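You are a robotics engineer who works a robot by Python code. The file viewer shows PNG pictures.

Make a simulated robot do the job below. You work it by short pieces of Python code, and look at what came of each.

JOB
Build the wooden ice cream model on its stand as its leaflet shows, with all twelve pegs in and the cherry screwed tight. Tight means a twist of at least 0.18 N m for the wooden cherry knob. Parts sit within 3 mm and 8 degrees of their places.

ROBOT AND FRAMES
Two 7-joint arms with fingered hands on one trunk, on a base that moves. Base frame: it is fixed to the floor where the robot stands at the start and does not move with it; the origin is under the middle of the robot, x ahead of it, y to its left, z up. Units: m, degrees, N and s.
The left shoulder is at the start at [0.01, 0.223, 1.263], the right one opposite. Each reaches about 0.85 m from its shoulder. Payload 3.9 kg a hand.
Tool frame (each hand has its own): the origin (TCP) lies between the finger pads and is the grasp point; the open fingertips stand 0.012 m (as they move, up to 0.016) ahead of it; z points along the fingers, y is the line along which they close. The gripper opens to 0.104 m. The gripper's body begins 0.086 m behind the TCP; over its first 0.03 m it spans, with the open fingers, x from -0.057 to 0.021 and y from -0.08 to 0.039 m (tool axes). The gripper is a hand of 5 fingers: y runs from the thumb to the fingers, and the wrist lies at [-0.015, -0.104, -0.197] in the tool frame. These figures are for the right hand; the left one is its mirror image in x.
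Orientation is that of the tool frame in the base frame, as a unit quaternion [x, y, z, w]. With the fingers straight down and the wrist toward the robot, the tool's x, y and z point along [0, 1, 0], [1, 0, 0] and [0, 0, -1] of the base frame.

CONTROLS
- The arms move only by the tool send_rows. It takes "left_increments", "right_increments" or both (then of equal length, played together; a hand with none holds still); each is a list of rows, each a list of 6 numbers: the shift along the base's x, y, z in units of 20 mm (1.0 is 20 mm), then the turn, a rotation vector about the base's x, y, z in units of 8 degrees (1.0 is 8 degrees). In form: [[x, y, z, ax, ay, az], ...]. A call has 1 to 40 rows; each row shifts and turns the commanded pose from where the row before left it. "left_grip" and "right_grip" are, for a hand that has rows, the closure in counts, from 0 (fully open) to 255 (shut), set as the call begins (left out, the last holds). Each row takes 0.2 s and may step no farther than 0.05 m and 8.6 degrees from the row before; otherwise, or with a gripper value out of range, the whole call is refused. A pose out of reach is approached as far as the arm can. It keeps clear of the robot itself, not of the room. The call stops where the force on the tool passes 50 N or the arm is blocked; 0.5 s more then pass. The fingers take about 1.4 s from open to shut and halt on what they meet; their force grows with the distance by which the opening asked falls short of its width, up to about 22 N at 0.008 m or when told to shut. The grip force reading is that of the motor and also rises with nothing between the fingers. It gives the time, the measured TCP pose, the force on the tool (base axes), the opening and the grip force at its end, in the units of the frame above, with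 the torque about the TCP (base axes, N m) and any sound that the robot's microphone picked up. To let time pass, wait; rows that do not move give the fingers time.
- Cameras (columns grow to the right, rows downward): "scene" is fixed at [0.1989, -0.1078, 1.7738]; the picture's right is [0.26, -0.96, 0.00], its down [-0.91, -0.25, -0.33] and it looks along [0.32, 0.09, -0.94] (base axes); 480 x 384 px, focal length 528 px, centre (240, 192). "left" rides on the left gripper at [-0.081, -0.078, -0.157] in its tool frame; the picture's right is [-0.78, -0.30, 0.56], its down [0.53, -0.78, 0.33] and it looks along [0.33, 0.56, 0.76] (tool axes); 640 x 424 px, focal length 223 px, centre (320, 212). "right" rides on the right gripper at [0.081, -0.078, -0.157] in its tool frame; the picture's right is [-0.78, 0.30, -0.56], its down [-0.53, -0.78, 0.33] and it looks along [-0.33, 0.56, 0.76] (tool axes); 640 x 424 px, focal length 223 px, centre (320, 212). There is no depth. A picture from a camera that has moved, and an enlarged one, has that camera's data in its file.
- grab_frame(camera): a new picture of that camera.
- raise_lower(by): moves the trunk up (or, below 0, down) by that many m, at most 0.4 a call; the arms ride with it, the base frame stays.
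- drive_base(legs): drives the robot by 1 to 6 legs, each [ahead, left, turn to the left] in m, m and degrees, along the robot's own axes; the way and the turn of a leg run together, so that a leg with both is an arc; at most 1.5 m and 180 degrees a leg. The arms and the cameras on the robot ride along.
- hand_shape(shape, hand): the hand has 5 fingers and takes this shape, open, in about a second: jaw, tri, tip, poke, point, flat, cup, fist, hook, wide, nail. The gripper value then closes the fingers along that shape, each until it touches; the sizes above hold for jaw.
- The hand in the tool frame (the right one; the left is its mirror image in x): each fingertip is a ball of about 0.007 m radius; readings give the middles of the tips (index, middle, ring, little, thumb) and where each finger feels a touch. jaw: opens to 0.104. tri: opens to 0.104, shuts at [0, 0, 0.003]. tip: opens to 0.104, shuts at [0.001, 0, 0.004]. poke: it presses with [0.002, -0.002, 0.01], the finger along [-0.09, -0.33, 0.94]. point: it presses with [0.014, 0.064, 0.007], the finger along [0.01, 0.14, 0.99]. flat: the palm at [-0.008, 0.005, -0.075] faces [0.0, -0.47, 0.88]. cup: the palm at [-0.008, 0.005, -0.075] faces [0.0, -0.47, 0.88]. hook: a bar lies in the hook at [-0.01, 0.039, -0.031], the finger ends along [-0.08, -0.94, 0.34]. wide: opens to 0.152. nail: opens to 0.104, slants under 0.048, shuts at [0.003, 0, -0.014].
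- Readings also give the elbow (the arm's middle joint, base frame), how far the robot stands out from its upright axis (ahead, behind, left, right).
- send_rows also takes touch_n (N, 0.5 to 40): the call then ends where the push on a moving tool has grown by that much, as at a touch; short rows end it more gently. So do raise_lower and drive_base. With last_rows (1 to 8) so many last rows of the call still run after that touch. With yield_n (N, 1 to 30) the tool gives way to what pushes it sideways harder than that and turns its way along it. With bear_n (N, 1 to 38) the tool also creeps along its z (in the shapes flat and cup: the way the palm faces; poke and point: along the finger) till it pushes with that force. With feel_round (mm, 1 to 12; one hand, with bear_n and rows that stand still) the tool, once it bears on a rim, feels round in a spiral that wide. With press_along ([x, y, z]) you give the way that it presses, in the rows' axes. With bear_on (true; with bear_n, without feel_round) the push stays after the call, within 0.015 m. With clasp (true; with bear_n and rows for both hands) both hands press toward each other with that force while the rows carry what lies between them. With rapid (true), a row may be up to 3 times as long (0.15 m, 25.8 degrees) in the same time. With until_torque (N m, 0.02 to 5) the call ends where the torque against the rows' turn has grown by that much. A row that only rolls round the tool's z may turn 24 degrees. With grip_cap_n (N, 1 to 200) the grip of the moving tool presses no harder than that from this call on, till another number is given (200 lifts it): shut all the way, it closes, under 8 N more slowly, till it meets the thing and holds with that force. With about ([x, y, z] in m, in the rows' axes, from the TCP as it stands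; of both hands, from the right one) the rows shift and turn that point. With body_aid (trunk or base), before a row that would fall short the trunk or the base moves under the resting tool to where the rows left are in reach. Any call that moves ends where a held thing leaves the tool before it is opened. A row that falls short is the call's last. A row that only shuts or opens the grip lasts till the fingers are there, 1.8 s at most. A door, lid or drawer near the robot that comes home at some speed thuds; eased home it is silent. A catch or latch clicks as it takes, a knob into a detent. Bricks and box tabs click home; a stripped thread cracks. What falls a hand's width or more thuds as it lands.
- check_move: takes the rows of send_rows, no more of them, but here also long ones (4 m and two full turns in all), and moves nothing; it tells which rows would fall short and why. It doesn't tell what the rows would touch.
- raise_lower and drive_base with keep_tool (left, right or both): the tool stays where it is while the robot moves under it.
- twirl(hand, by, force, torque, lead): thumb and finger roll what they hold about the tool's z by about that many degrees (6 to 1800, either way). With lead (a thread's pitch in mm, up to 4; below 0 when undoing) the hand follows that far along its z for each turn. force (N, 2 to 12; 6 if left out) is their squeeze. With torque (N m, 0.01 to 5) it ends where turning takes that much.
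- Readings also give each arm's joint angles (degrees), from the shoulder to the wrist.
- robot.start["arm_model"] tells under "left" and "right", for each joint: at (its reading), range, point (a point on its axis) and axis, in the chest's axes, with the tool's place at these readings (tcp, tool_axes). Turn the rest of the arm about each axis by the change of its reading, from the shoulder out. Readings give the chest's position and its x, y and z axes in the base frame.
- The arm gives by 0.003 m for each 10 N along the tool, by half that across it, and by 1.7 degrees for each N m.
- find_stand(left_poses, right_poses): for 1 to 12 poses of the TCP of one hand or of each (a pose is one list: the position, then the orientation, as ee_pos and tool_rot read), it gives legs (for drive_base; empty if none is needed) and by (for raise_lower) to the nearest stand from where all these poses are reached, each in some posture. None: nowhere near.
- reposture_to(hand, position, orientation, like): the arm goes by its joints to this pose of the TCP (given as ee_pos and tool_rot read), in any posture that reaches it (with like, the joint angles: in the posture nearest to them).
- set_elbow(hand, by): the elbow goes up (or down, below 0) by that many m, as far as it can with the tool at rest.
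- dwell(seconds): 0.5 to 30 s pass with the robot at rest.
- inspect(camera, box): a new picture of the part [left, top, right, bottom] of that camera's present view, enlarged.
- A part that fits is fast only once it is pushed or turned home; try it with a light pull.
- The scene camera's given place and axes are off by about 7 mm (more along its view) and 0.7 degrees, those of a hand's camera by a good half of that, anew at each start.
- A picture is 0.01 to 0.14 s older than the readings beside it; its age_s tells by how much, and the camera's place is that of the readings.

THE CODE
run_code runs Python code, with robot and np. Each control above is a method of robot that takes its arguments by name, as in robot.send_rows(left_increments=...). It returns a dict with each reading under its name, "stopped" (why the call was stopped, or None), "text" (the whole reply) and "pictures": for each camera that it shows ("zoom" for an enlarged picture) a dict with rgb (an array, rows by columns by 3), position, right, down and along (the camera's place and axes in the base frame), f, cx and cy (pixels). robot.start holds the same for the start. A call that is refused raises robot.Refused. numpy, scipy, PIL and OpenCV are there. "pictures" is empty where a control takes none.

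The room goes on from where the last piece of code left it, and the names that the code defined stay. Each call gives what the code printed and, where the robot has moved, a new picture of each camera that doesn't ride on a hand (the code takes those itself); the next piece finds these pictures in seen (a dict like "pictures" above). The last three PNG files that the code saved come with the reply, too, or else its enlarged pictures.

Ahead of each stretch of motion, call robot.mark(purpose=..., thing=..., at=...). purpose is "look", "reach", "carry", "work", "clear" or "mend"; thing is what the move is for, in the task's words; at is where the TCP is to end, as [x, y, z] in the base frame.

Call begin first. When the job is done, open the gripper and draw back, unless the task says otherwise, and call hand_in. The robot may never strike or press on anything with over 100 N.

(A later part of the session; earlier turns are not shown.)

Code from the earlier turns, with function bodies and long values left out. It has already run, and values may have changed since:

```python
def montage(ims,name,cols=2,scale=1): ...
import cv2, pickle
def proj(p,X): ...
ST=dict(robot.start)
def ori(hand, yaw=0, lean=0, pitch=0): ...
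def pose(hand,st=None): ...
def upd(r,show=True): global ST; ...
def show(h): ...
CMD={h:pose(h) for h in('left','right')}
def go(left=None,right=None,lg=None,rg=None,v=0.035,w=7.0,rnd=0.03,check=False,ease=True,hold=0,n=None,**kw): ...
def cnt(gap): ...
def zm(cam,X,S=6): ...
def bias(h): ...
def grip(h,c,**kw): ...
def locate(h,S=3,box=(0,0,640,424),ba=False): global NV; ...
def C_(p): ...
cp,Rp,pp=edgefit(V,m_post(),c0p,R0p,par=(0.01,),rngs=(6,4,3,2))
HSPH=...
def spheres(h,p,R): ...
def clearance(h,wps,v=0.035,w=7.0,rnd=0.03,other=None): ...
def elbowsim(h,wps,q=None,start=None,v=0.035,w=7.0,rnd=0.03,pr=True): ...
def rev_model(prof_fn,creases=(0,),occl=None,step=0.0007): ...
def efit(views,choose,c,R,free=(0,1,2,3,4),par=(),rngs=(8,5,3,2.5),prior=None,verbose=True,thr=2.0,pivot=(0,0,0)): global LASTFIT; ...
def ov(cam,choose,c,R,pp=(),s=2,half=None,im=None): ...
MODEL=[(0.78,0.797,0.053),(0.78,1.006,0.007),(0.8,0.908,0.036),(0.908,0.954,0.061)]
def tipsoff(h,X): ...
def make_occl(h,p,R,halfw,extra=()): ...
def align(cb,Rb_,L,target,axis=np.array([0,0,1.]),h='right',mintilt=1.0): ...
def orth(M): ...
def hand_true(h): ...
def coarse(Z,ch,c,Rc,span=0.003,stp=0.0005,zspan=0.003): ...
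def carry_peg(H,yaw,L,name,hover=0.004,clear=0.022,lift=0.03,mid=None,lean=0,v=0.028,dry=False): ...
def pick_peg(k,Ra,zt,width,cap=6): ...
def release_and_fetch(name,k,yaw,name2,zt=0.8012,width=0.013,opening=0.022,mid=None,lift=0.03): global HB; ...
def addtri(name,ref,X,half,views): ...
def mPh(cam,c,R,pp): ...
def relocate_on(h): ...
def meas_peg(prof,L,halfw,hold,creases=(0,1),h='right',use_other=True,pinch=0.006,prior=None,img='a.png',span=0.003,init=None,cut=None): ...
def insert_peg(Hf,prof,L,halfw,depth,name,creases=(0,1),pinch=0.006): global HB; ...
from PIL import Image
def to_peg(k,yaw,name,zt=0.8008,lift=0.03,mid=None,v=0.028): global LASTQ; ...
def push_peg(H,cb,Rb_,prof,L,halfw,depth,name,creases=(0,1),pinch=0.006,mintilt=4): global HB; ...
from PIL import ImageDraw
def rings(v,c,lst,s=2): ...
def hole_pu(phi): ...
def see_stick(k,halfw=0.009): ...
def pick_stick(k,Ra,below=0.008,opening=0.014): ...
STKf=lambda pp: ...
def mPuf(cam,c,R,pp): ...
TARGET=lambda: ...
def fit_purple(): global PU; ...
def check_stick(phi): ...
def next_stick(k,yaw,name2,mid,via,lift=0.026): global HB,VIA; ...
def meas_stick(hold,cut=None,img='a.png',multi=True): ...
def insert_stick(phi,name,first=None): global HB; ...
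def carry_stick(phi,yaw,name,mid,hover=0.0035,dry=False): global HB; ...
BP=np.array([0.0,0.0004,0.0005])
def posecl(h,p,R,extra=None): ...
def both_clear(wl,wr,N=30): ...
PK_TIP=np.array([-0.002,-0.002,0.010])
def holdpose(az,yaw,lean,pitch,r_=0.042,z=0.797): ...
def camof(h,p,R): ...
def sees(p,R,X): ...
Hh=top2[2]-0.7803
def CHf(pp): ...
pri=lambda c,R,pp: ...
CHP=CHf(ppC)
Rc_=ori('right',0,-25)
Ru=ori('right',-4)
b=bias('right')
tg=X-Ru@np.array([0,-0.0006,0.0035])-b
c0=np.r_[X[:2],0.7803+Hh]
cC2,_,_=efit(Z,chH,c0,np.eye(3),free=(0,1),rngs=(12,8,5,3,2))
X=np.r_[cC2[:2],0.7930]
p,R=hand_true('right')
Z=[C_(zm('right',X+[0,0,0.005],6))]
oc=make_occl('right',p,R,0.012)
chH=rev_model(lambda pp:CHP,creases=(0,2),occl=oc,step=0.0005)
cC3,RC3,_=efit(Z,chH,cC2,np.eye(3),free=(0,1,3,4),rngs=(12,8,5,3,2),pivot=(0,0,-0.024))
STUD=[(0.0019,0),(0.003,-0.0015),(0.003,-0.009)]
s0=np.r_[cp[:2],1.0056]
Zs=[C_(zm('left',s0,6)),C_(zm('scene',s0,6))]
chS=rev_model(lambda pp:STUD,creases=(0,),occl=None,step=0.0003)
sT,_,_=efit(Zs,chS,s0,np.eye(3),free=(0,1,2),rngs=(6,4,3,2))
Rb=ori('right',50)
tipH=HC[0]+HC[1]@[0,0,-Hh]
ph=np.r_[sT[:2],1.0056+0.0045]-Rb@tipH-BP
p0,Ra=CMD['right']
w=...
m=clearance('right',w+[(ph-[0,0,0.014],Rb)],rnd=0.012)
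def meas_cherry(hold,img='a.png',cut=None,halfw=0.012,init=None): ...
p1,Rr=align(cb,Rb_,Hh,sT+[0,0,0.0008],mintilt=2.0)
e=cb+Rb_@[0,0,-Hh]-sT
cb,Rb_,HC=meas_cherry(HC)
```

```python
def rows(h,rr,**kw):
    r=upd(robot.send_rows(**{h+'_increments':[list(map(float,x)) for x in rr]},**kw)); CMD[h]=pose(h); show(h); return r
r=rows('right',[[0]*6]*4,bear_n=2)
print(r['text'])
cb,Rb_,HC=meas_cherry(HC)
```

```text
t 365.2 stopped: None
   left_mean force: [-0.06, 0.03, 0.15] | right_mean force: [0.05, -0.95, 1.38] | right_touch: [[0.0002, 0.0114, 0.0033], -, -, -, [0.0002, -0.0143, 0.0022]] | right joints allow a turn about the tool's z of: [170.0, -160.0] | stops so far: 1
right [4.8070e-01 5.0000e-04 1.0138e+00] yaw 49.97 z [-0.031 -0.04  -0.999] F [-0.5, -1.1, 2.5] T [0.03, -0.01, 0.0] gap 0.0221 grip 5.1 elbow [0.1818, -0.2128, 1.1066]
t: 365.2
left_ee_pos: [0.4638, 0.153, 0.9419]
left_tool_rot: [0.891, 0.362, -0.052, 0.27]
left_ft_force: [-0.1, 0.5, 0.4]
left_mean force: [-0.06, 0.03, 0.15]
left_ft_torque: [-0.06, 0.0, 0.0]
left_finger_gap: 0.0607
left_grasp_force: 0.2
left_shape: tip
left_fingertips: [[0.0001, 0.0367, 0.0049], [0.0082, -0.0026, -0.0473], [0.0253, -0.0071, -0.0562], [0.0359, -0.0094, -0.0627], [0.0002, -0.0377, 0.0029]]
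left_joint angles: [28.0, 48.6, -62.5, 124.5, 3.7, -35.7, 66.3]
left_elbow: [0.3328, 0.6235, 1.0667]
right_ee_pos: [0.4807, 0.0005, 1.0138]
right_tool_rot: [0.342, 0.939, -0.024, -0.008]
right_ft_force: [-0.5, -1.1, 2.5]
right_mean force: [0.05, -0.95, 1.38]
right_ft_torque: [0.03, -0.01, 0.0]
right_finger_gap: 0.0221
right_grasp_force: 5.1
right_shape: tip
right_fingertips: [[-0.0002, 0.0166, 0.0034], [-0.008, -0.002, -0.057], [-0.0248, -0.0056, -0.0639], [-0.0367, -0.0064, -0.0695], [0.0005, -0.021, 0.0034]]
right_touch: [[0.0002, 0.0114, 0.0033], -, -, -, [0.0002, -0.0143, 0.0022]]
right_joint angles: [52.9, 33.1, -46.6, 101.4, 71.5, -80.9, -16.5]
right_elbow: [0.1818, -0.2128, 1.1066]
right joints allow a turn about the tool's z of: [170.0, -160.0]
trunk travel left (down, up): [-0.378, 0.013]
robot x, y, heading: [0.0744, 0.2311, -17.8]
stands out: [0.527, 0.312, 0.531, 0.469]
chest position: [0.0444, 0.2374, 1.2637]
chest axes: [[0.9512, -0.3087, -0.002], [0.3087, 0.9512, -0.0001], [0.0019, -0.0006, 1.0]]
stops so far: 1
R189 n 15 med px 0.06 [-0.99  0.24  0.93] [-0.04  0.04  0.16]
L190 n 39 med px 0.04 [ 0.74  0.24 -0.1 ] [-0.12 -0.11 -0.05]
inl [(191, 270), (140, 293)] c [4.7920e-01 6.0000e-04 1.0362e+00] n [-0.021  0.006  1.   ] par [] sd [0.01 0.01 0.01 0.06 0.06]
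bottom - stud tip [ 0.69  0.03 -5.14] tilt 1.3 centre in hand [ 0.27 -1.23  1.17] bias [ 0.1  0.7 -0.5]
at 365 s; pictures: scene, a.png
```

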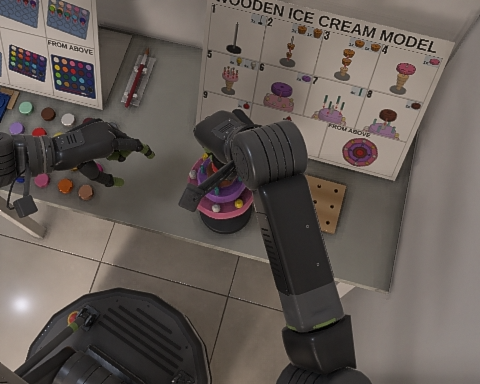

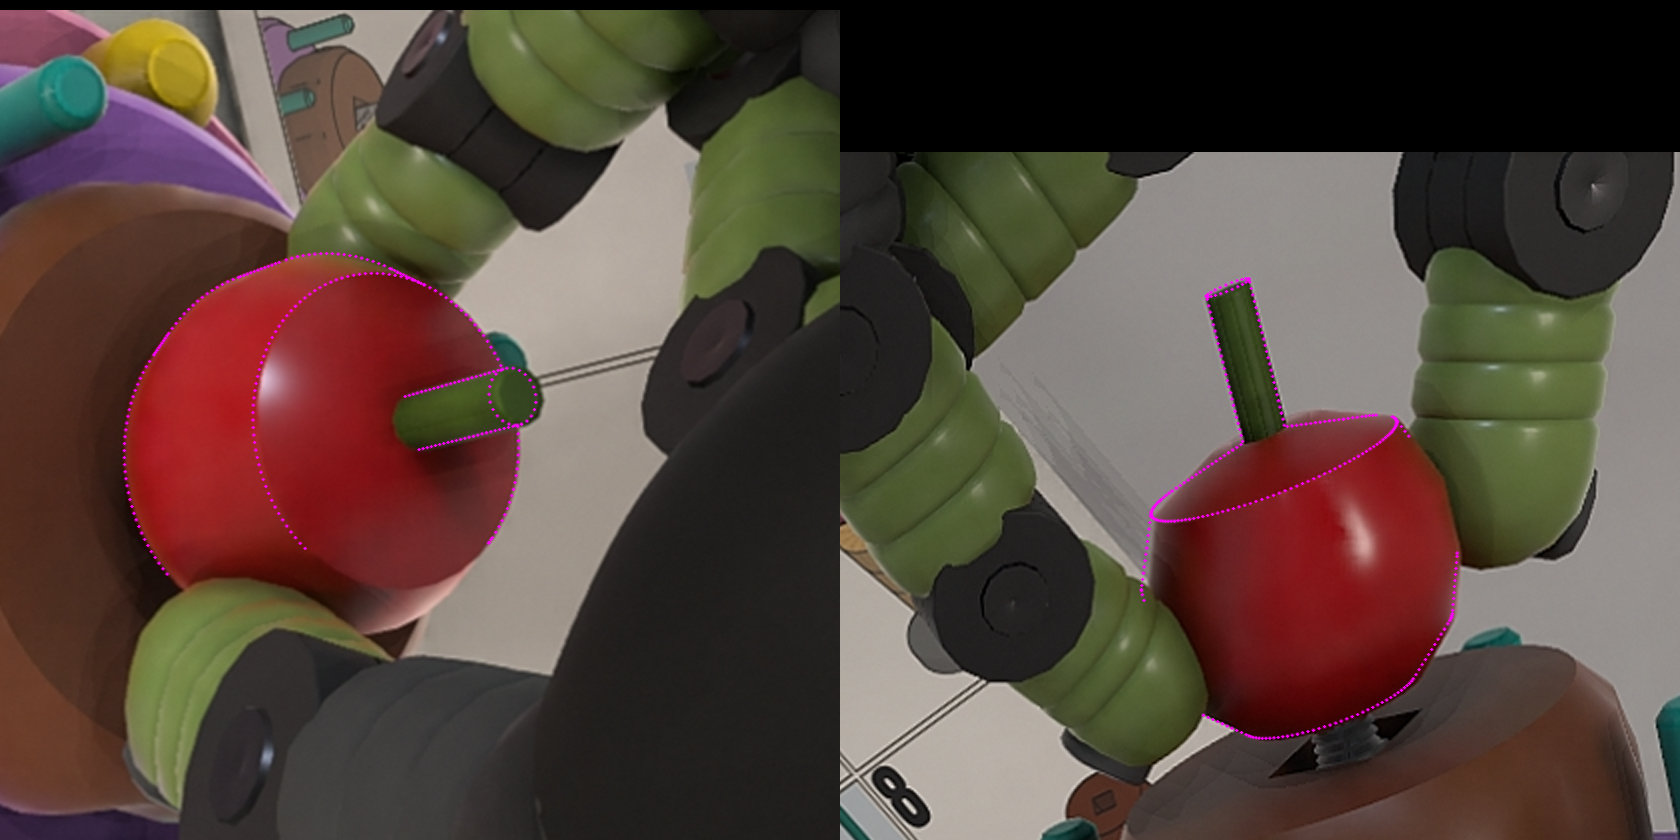

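```python
B0=np.r_[cp[:2],0.797]
v=C_(zm('left',B0,3))
im=rings(v,B0,[(0.053,-0.0167,'red'),(0.053,-0.003,'cyan'),(0.05,0,'yellow'),(0.042,0,'lime')]); im.save('a.png')
HS0=HSPH.copy(); HSPH[11]=[0,0.013,-0.03,0.011]; HSPH[12]=[-0.005,-0.03,-0.035,0.016]
MODEL[2]=(0.8,0.85,0.024)
for az,yaw,lean,pitch in [(105,-50,17,28),(105,-45,20,28),(108,-42,20,25)]:
    pH,RH2=holdpose(az,yaw,lean,pitch); print(posecl('left',pH,RH2))
pH,RH2=holdpose(105,-45,20,28); p0,R0_=CMD['left']
wh=[(np.r_[0.463,0.135,0.865],RH2),(pH+[-0.004,0.022,0.025],RH2),(pH+[0,0,0.012],RH2)]
clearance('left',wh+[(pH,RH2)],rnd=0.012); elbowsim('left',wh+[(pH,RH2)],rnd=0.012)
S,r_=spheres('left',pH,RH2); print(np.c_[S,r_].round(3))
HSPH[:]=HS0
```

```text
{'model': (0.01, 6), 'wall': (0.385, 11), 'table': (0.024, 12), 'leaf': (0.11, 9)}
{'model': (0.013, 6), 'wall': (0.387, 11), 'table': (0.024, 12), 'leaf': (0.111, 9)}
{'model': (0.01, 6), 'wall': (0.386, 11), 'table': (0.026, 12), 'leaf': (0.113, 9)}
left {'model': (0.01, 6, 10), 'wall': (0.387, 11, 11), 'table': (0.024, 12, 12), 'leaf': (0.111, 9, 12), 'other': (0.134, 6, 9)}
elbow y [0.621 0.613 0.601 0.58  0.551 0.522 0.502 0.5  ] 
end q [ 18.  21. -59.  91. -18. -25.  71.] elbow [0.281 0.5   0.97 ] max err 0.0
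[[0.34  0.118 0.929 0.033]
 [0.364 0.149 0.916 0.018]
 [0.38  0.217 0.918 0.065]
 [0.414 0.172 0.896 0.048]
 [0.439 0.123 0.878 0.03 ]
 [0.455 0.139 0.869 0.03 ]
 [0.471 0.085 0.883 0.022]
 [0.494 0.109 0.871 0.024]
 [0.428 0.108 0.844 0.024]
 [0.506 0.088 0.838 0.016]
 [0.493 0.067 0.837 0.014]
 [0.476 0.056 0.836 0.011]
 [0.447 0.084 0.82  0.016]]
at 365 s; pictures: a.png
```

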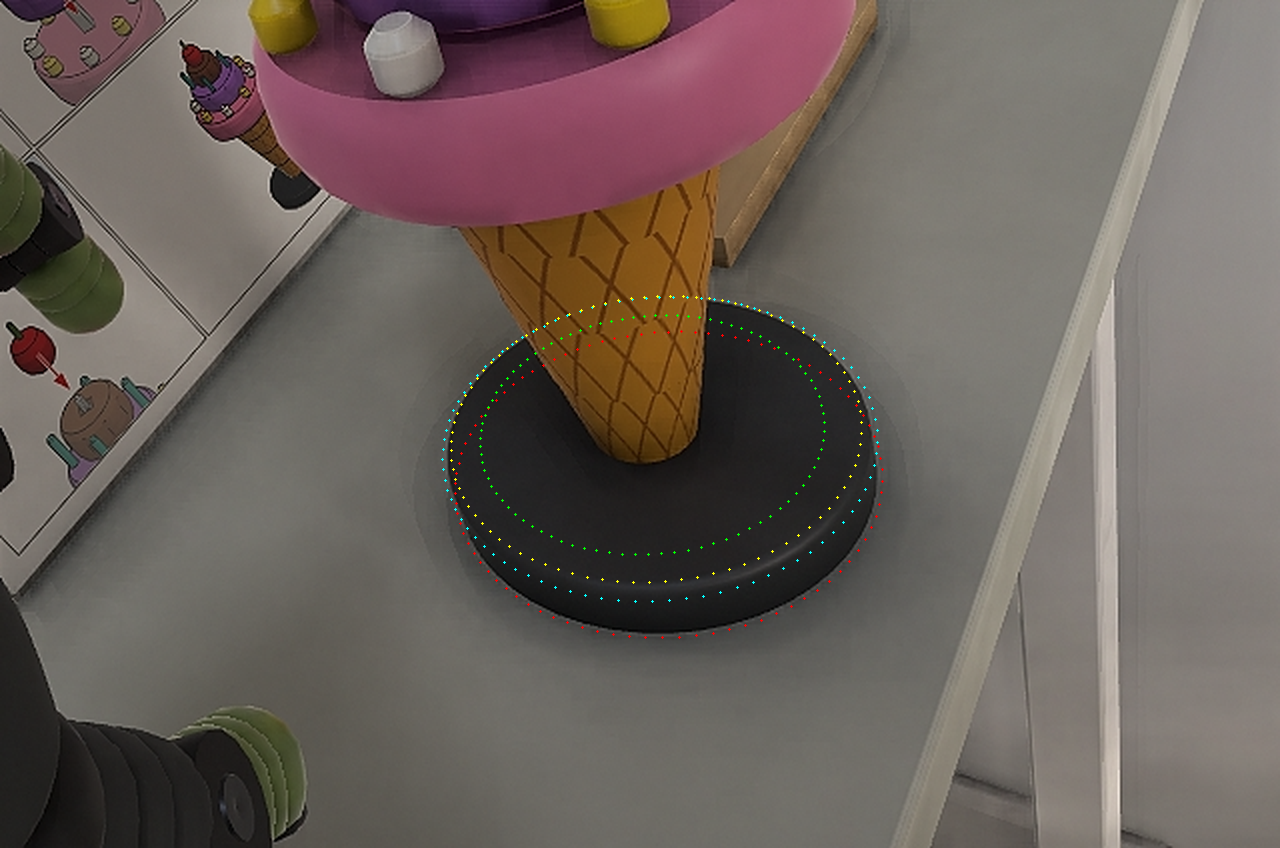

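```python
pH,RH2=holdpose(105,-45,20,28,r_=0.040,z=0.796); pH=pH-bias('left')
robot.mark(purpose='reach',thing='stand (hold its foot down)',at=pH.tolist())
upd(robot.hand_shape(shape='poke',hand='left')); print(ST['left_fingertips'])
wh=[(np.r_[0.463,0.14,0.865],RH2),(pH+[-0.004,0.024,0.024],RH2),(pH+[0,0,0.009],RH2)]
r=go(left=wh,v=0.022,rnd=0.01,hold=1)
locate('left'); p,R=hand_true('left'); ft=p+R@np.array(ST['left_fingertips'][0]); print('index ball',ft,'r',np.linalg.norm(ft[:2]-cp[:2]))
Image.fromarray(robot.grab_frame(camera='left')['pictures']['left']['rgb']).resize((1280,848)).save('a.png')
Image.fromarray(zm('left',ft,3)['rgb']).resize((1280,848)).save('b.png')
```

```text
t 366.8 stopped: None
   right_touch: [[0.0008, 0.0122, 0.0037], -, -, -, [0.0009, -0.0135, 0.0022]] | stops so far: 1
[[0.0004, 0.0108, 0.0064], [0.0095, -0.0039, -0.0417], [0.0242, -0.0064, -0.052], [0.0378, -0.0078, -0.0573], [-0.0357, 0.039, -0.03]]
t 369.4 stopped: None
   right_touch: [[0.0013, 0.0124, 0.0039], -, -, -, [0.0, -0.0148, 0.0016]] | left joints allow a turn about the tool's z of: [190.0, -60.0] | stops so far: 1
left [0.4709 0.0429 0.815 ] yaw -35.2 z [ 0.117 -0.541 -0.833] F [0.7, -0.6, 0.7] T [-0.04, 0.0, -0.04] gap 0.0002 grip 0.2 elbow [0.2851, 0.5011, 0.9708]
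   off [-1.7  0.4  2.3] [ 0.38 -0.13 -0.32]
L191 n 19 med px 0.06 [1.1  0.17 1.14] [-0.03  0.04  0.05]
index ball [0.46024965 0.04601671 0.81196829] r 0.04952085727303669
at 369 s; pictures: scene, a.png, b.png
```

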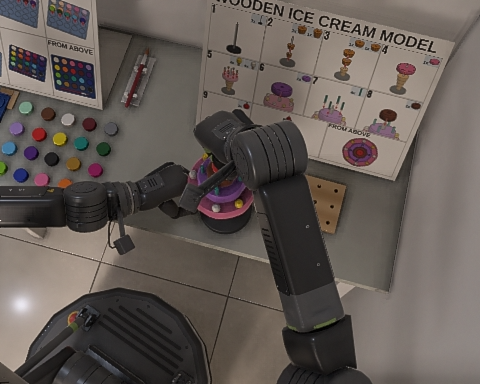

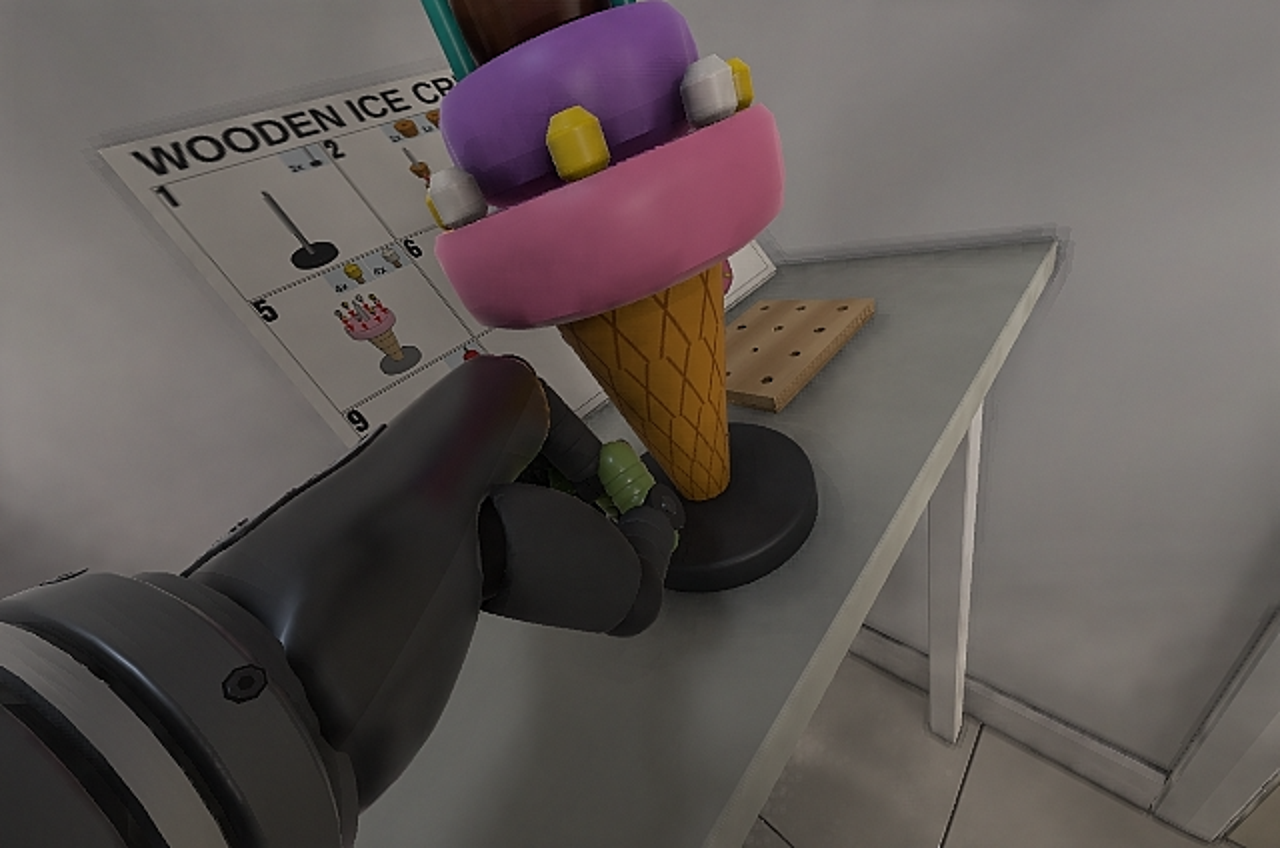

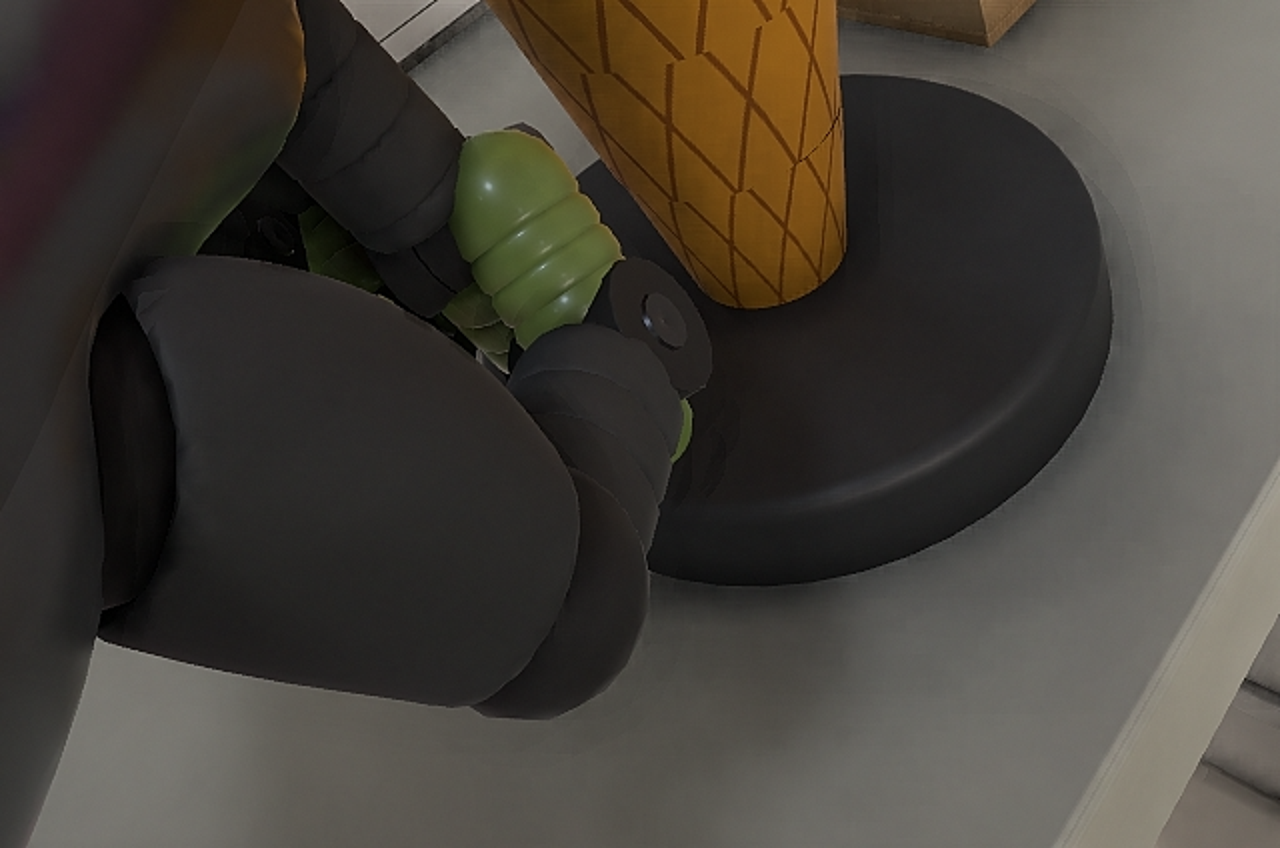

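```python
print(ST['left_fingertips'],ST['left_shape']); print(p,R@PK_TIP+p,CMD['left'][0],bias('left'))
print([(p+R@np.array(f)).round(4) for f in ST['left_fingertips']])
v=C_(zm('left',ft,3)); im=Image.fromarray(v['rgb']).resize((1280,848)); d=ImageDraw.Draw(im)
for f in ST['left_fingertips']:
    P=p+R@np.array(f); u=proj(v,P)[0]*2; rr=0.007*v['f']*2/np.linalg.norm(P-v['position']); d.ellipse([u[0]-rr,u[1]-rr,u[0]+rr,u[1]+rr],outline='red')
im.save('a.png')
Image.fromarray(zm('scene',ft,5)['rgb']).resize((960,768)).save('b.png')
```

```text
[[-0.0041, -0.0092, -0.0011], [0.009, -0.0026, -0.0468], [0.0249, -0.0074, -0.0549], [0.0368, -0.0087, -0.062], [-0.0159, 0.0079, -0.0387]] poke
[0.46987786 0.04338936 0.81371601] [0.46825637 0.03770081 0.80517135] [0.4726281  0.04254202 0.81267038] [-0.00275024  0.00084734  0.00104563]
[array([0.4602, 0.046 , 0.812 ]), array([0.4684, 0.076 , 0.8486]), array([0.4746, 0.0934, 0.8479]), array([0.4807, 0.1058, 0.8493]), array([0.4605, 0.0496, 0.8548])]
at 369 s; pictures: a.png, b.png
```

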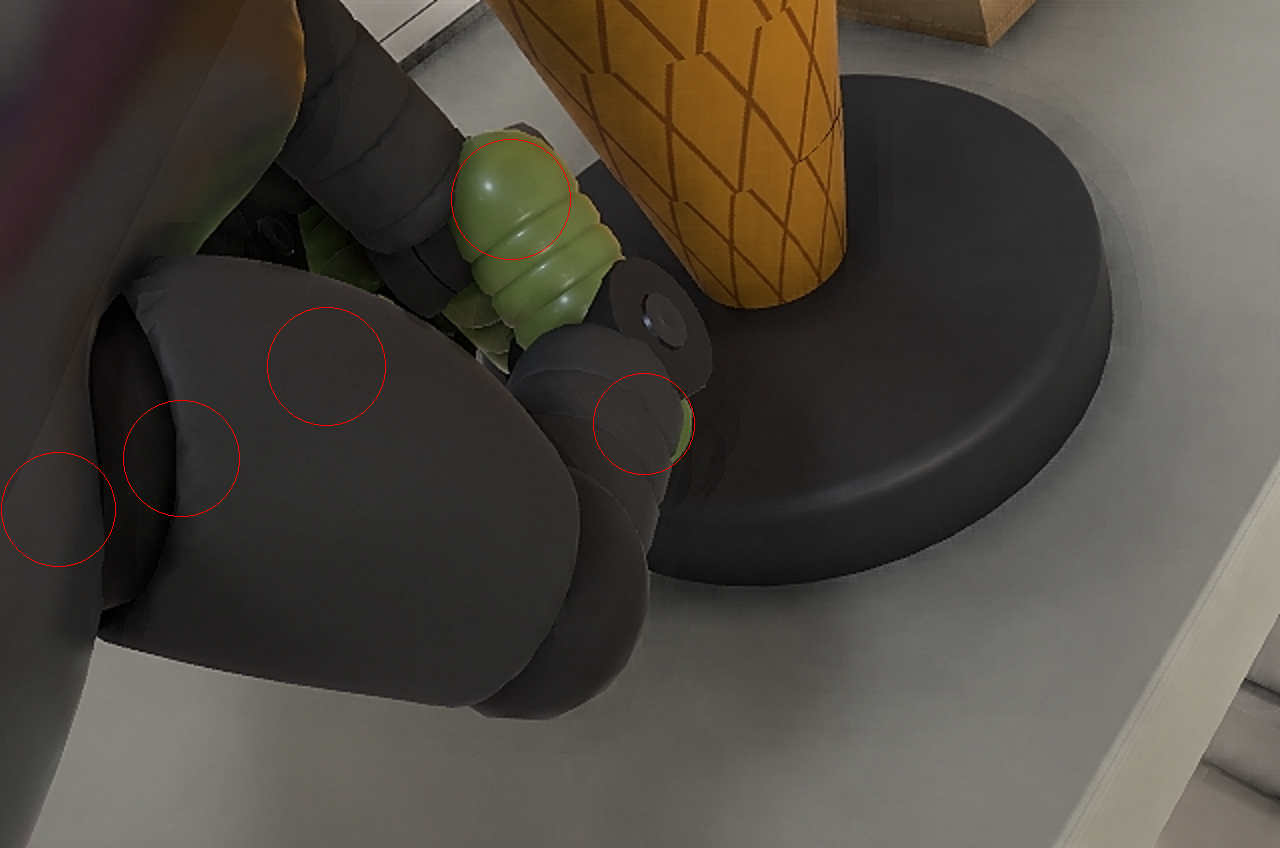

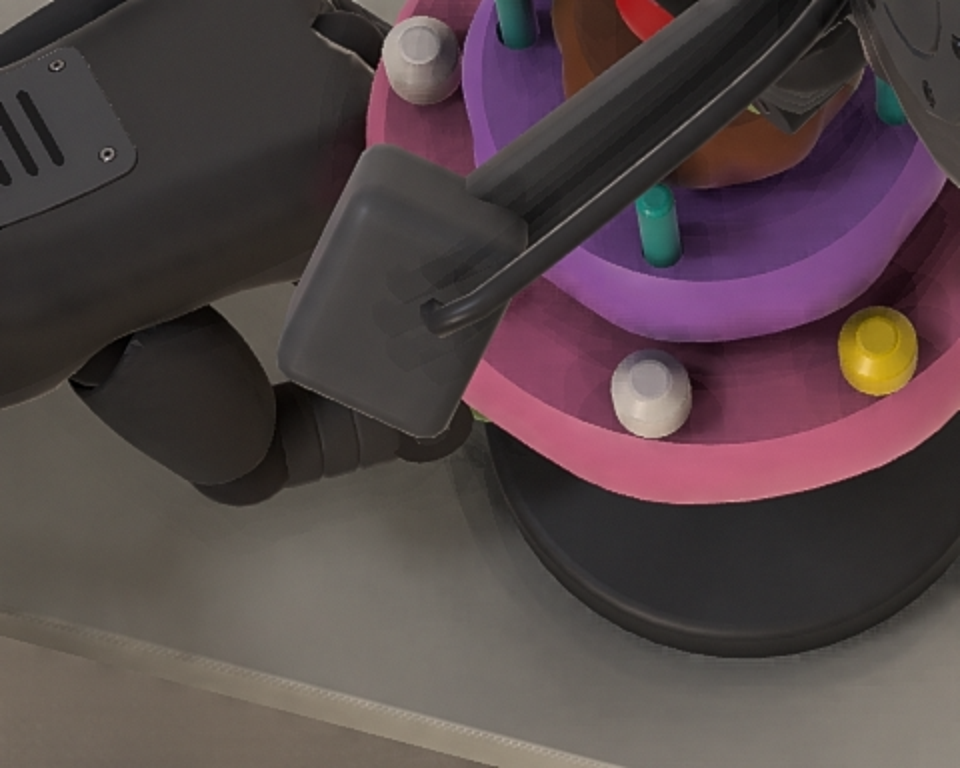

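```python
p0,R0_=CMD['left']
r=go(left=[(p0+[0.0005,-0.002,-0.004],R0_)],n=3,ease=False,hold=1,lg=0)
locate('left'); p,R=hand_true('left'); ft=p+R@np.array(ST['left_fingertips'][0]); rr=np.linalg.norm(ft[:2]-cp[:2]); print(ST['left_fingertips'],'index ball',ft,'r',rr)
assert 0.034<rr<0.0445
robot.mark(purpose='work',thing='stand (hold its foot down)',at=(CMD['left'][0]-[0,0,0.006]).tolist())
r=rows('left',[[0]*6]*6,bear_n=14,press_along=[0,0,-1],bear_on=True)
locate('left'); p,R=hand_true('left'); ft=p+R@np.array(ST['left_fingertips'][0]); rr=np.linalg.norm(ft[:2]-cp[:2]); print(ST['left_fingertips'],'index ball',ft,'r',rr)
Image.fromarray(zm('left',ft,3)['rgb']).resize((1280,848)).save('a.png')
```

```text
t 370.4 stopped: None
   right_touch: [[0.0008, 0.0124, 0.0042], -, -, -, [0.0001, -0.0143, 0.0014]] | left joints allow a turn about the tool's z of: [180.0, -60.0] | stops so far: 1
left [0.4722 0.0417 0.8096] yaw -35.08 z [ 0.116 -0.541 -0.833] F [0.5, -0.4, 0.6] T [0.01, -0.01, 0.01] gap 0.0002 grip 0.1 elbow [0.2858, 0.4991, 0.9683]
   off [-0.9  1.2  0.9] [ 0.34  0.01 -0.26]
L192 n 19 med px 0.07 [0.06 1.01 0.36] [-0.09  0.07  0.06]
[[-0.0041, -0.0092, -0.0011], [0.009, -0.0026, -0.0468], [0.0249, -0.0074, -0.0549], [0.0368, -0.0087, -0.062], [-0.0159, 0.0079, -0.0387]] index ball [0.46139949 0.04506744 0.80822446] r 0.048208870410727585
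Traceback (most recent call last):
  File "code144", line 4, in <module>
    assert 0.034<rr<0.0445
           ^^^^^^^^^^^^^^^
AssertionError
at 370 s; pictures: scene, 4308_zoom.png, 4309_zoom.png, 4310_zoom.png
```

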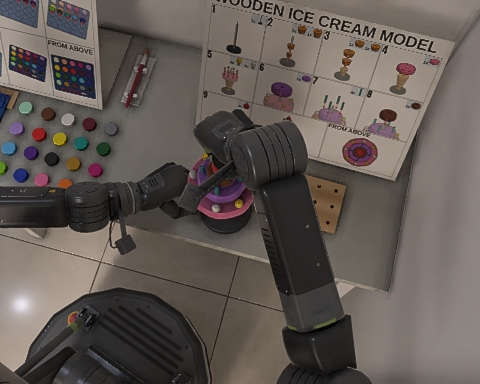

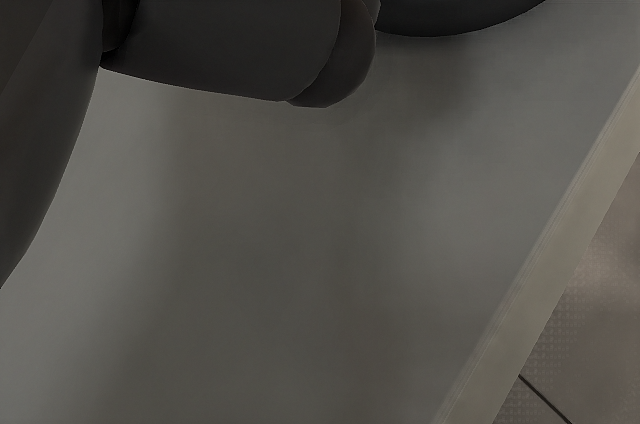

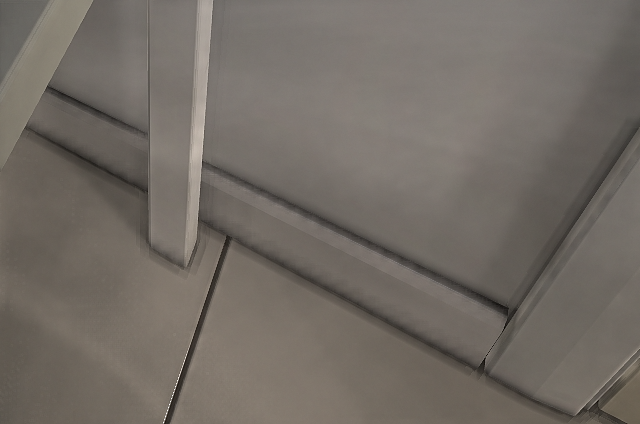

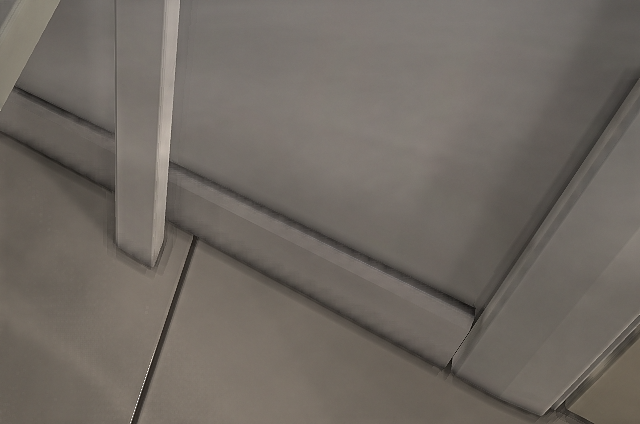

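```python
p0,R0_=CMD['left']
r=go(left=[(p0+[0.006,-0.0048,-0.002],R0_)],n=2,ease=False,hold=1)
locate('left'); p,R=hand_true('left'); ft=p+R@np.array(ST['left_fingertips'][0]); rr=np.linalg.norm(ft[:2]-cp[:2]); print(ST['left_fingertips'],'index ball',ft,'r',rr)
if 0.034<rr<0.0445:
    robot.mark(purpose='work',thing='stand (hold its foot down)',at=(CMD['left'][0]-[0,0,0.006]).tolist())
    r=rows('left',[[0]*6]*6,bear_n=14,press_along=[0,0,-1],bear_on=True)
    locate('left'); p,R=hand_true('left'); ft=p+R@np.array(ST['left_fingertips'][0]); rr=np.linalg.norm(ft[:2]-cp[:2]); print(ST['left_fingertips'],'index ball',ft,'r',rr)
Image.fromarray(zm('left',ft+[0,0,0.04],1.8)['rgb']).resize((1280,848)).save('a.png')
```

```text
t 371.2 stopped: None
   right_touch: [[0.001, 0.0117, 0.003], -, -, -, [0.0, -0.0142, 0.0016]] | left joints allow a turn about the tool's z of: [180.0, -60.0] | stops so far: 1
left [0.4787 0.0369 0.8075] yaw -35.08 z [ 0.116 -0.541 -0.833] F [-0.4, 0.0, 0.0] T [0.02, 0.0, 0.0] gap 0.0002 grip 0.0 elbow [0.2867, 0.4882, 0.9687]
   off [-0.4  1.2  0.8] [ 0.34  0.01 -0.26]
L193 n 16 med px 0.05 [0.24 0.89 1.48] [-0.05  0.03  0.02]
[[-0.0041, -0.0092, -0.0011], [0.009, -0.0026, -0.0468], [0.0249, -0.0074, -0.0549], [0.0368, -0.0087, -0.062], [-0.0159, 0.0079, -0.0387]] index ball [0.46736183 0.04017257 0.80585569] r 0.04162601823625245
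t 372.9 stopped: None
   left_mean force: [-0.6, 3.02, 11.36] | left_still pressing with: 14 | left_touch: [[0.0021, -0.0073, 0.0069], -, -, -, -] | right_mean force: [1.69, -1.39, 2.05] | right_touch: [[-0.0001, 0.012, 0.0033], -, -, -, [0.0006, -0.0134, 0.0022]] | left joints allow a turn about the tool's z of: [190.0, -60.0] | stops so far: 1
left [0.4772 0.0368 0.8051] yaw -35.08 z [ 0.121 -0.548 -0.827] F [-1.2, 4.2, 13.8] T [0.0, 0.06, -0.05] gap 0.0002 grip 0.1 elbow [0.2835, 0.4849, 0.9684]
L194 n 18 med px 0.05 [-0.24  0.13  0.48] [-0.06 -0.01  0.06]
[[-0.0041, -0.009, 0.0002], [0.009, -0.0026, -0.0468], [0.0249, -0.0074, -0.0549], [0.0368, -0.0087, -0.062], [-0.0159, 0.0079, -0.0387]] index ball [0.46731564 0.03952142 0.80189011] r 0.041015536725175154
at 373 s; pictures: scene, a.png
```

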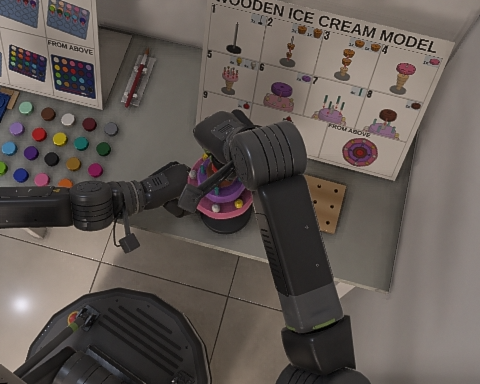

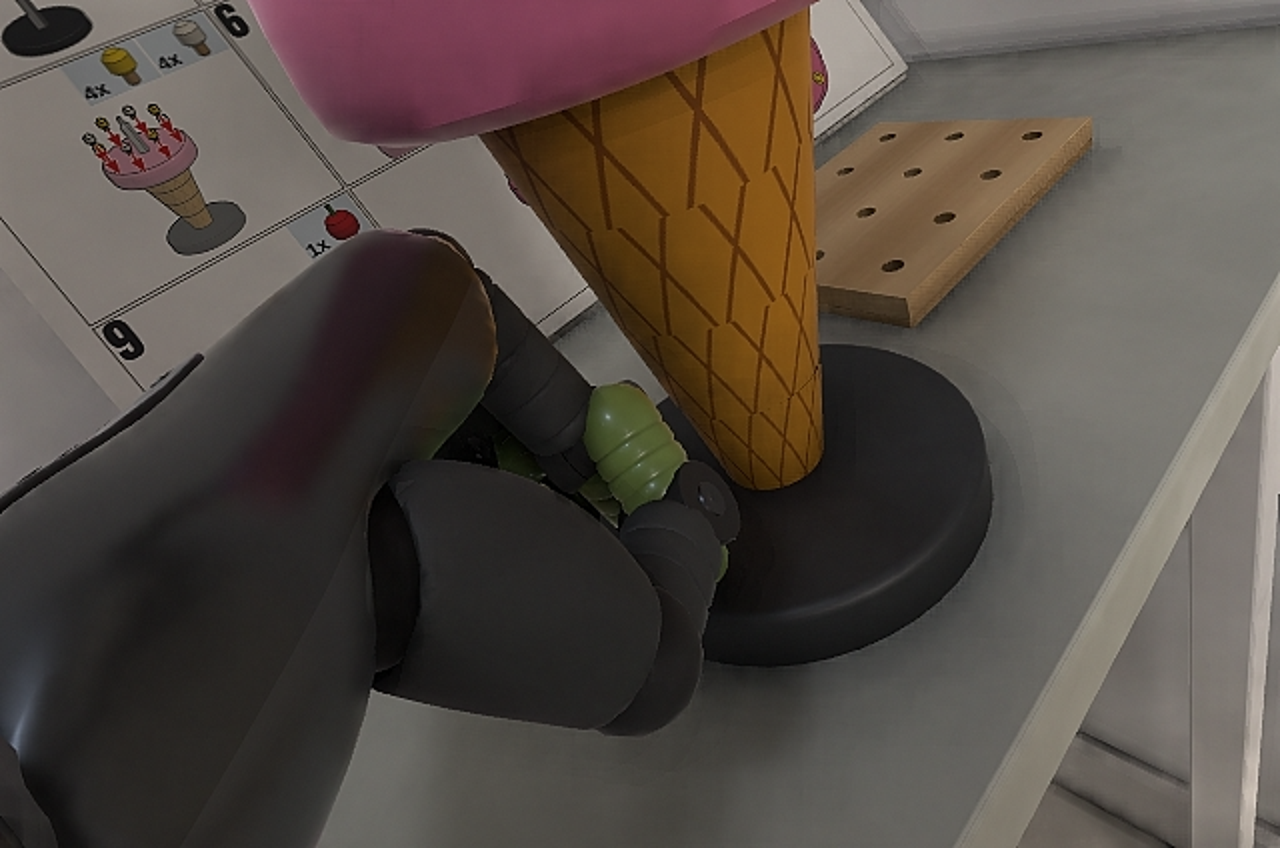

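```python
def cherry_z(z0,img='a.png',halfw=0.013):
    locate('right'); p,R=hand_true('right'); c=np.r_[sT[:2],z0]
    Z=[C_(zm('right',c-[0,0,0.024],4.5)),C_(zm('scene',c-[0,0,0.024],6))]
    oc=make_occl('right',p,R,halfw); ch=rev_model(lambda pp:CHP,creases=(0,2),occl=oc,step=0.0005)
    c=coarse(Z[:1],ch,c,np.eye(3),0.0005,0.0005,0.003)
    cb,Rb_,_=efit(Z[:1],ch,c,np.eye(3),free=(0,1,2),rngs=(6,4,3,2),prior=lambda c,R_,pp:list((c[:2]-sT[:2])/0.00002))
    print('bottom over brown %.2f mm'%((cb[2]-Hh-0.996)*1e3),'centre in hand',(R.T@(cb+[0,0,-0.024]-p)*1e3).round(2))
    montage([ov(Z[0],ch,cb,Rb_,(),s=2,half=400),cv2.resize(Z[1]['rgb'],None,fx=2,fy=2)],img,2)
    return cb
cz=cherry_z(1.036,'b.png')
robot.mark(purpose='work',thing='cherry (screw it on)',at=(CMD['right'][0]-[0,0,0.004]).tolist())
r=upd(robot.twirl(hand='right',by=360,force=5,torque=0.08,lead=1.0)); CMD['right']=pose('right'); print(r['text'])
cz=cherry_z(cz[2]-0.0005,halfw=0.0155)
```

```text
R195 n 16 med px 0.04 [-2.19  0.89  0.92] [-0.13 -0.04  0.16]
inl [(242, 278)] c [4.7970e-01 6.0000e-04 1.0357e+00] n [0. 0. 1.] par [] sd [0.08 0.01 0.11]
bottom over brown 3.83 mm centre in hand [-0.5  -0.81  1.25]
t 395.4 stopped: None
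   left_still pressing with: 14 | left_touch: [[0.0017, -0.0043, 0.0064], -, -, -, -] | stops so far: 1 | fingers rolled: 361.0 | strokes: 11
t: 395.4
left_ee_pos: [0.4761, 0.0373, 0.8025]
left_tool_rot: [0.868, 0.401, -0.063, 0.286]
left_ft_force: [-4.1, 5.6, 13.3]
left_still pressing with: 14
left_ft_torque: [0.04, 0.02, 0.01]
left_finger_gap: 0.0002
left_grasp_force: 0.1
left_shape: poke
left_fingertips: [[-0.0031, -0.0076, 0.0008], [0.009, -0.0026, -0.0468], [0.0249, -0.0074, -0.0549], [0.0368, -0.0087, -0.062], [-0.0158, 0.0084, -0.0387]]
left_touch: [[0.0017, -0.0043, 0.0064], -, -, -, -]
left_joint angles: [18.8, 18.7, -58.5, 88.6, -17.2, -23.5, 69.2]
left_elbow: [0.2866, 0.4871, 0.9685]
right_ee_pos: [0.4788, 0.0026, 1.0142]
right_tool_rot: [0.341, 0.94, -0.023, -0.009]
right_ft_force: [0.2, 0.3, 0.7]
right_ft_torque: [0.01, 0.02, 0.0]
right_finger_gap: 0.0264
right_grasp_force: 0.0
right_shape: tip
right_fingertips: [[0.0077, 0.0202, 0.0038], [-0.0077, -0.0039, -0.0492], [-0.025, -0.0061, -0.0586], [-0.037, -0.0067, -0.0637], [-0.0093, -0.0207, 0.0032]]
right_joint angles: [52.8, 33.1, -46.7, 101.4, 71.5, -80.9, -16.4]
right_elbow: [0.184, -0.2162, 1.1031]
trunk travel left (down, up): [-0.378, 0.013]
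robot x, y, heading: [0.0745, 0.2311, -17.8]
stands out: [0.525, 0.313, 0.389, 0.469]
chest position: [0.0433, 0.239, 1.2631]
chest axes: [[0.9512, -0.3086, -0.0004], [0.3086, 0.9512, -0.0001], [0.0004, 0.0, 1.0]]
stops so far: 1
fingers rolled: 361.0
strokes: 11
R196 n 17 med px 0.06 [-0.76  0.89  1.32] [ 0.04 -0.04  0.  ]
inl [(262, 286)] c [ 0.4798 -0.0011  1.0345] n [0. 0. 1.] par [] sd [0.07 0.01 0.11]
bottom over brown 2.67 mm centre in hand [-3.54 -0.92  2.06]
at 395 s; pictures: scene, b.png, a.png
```

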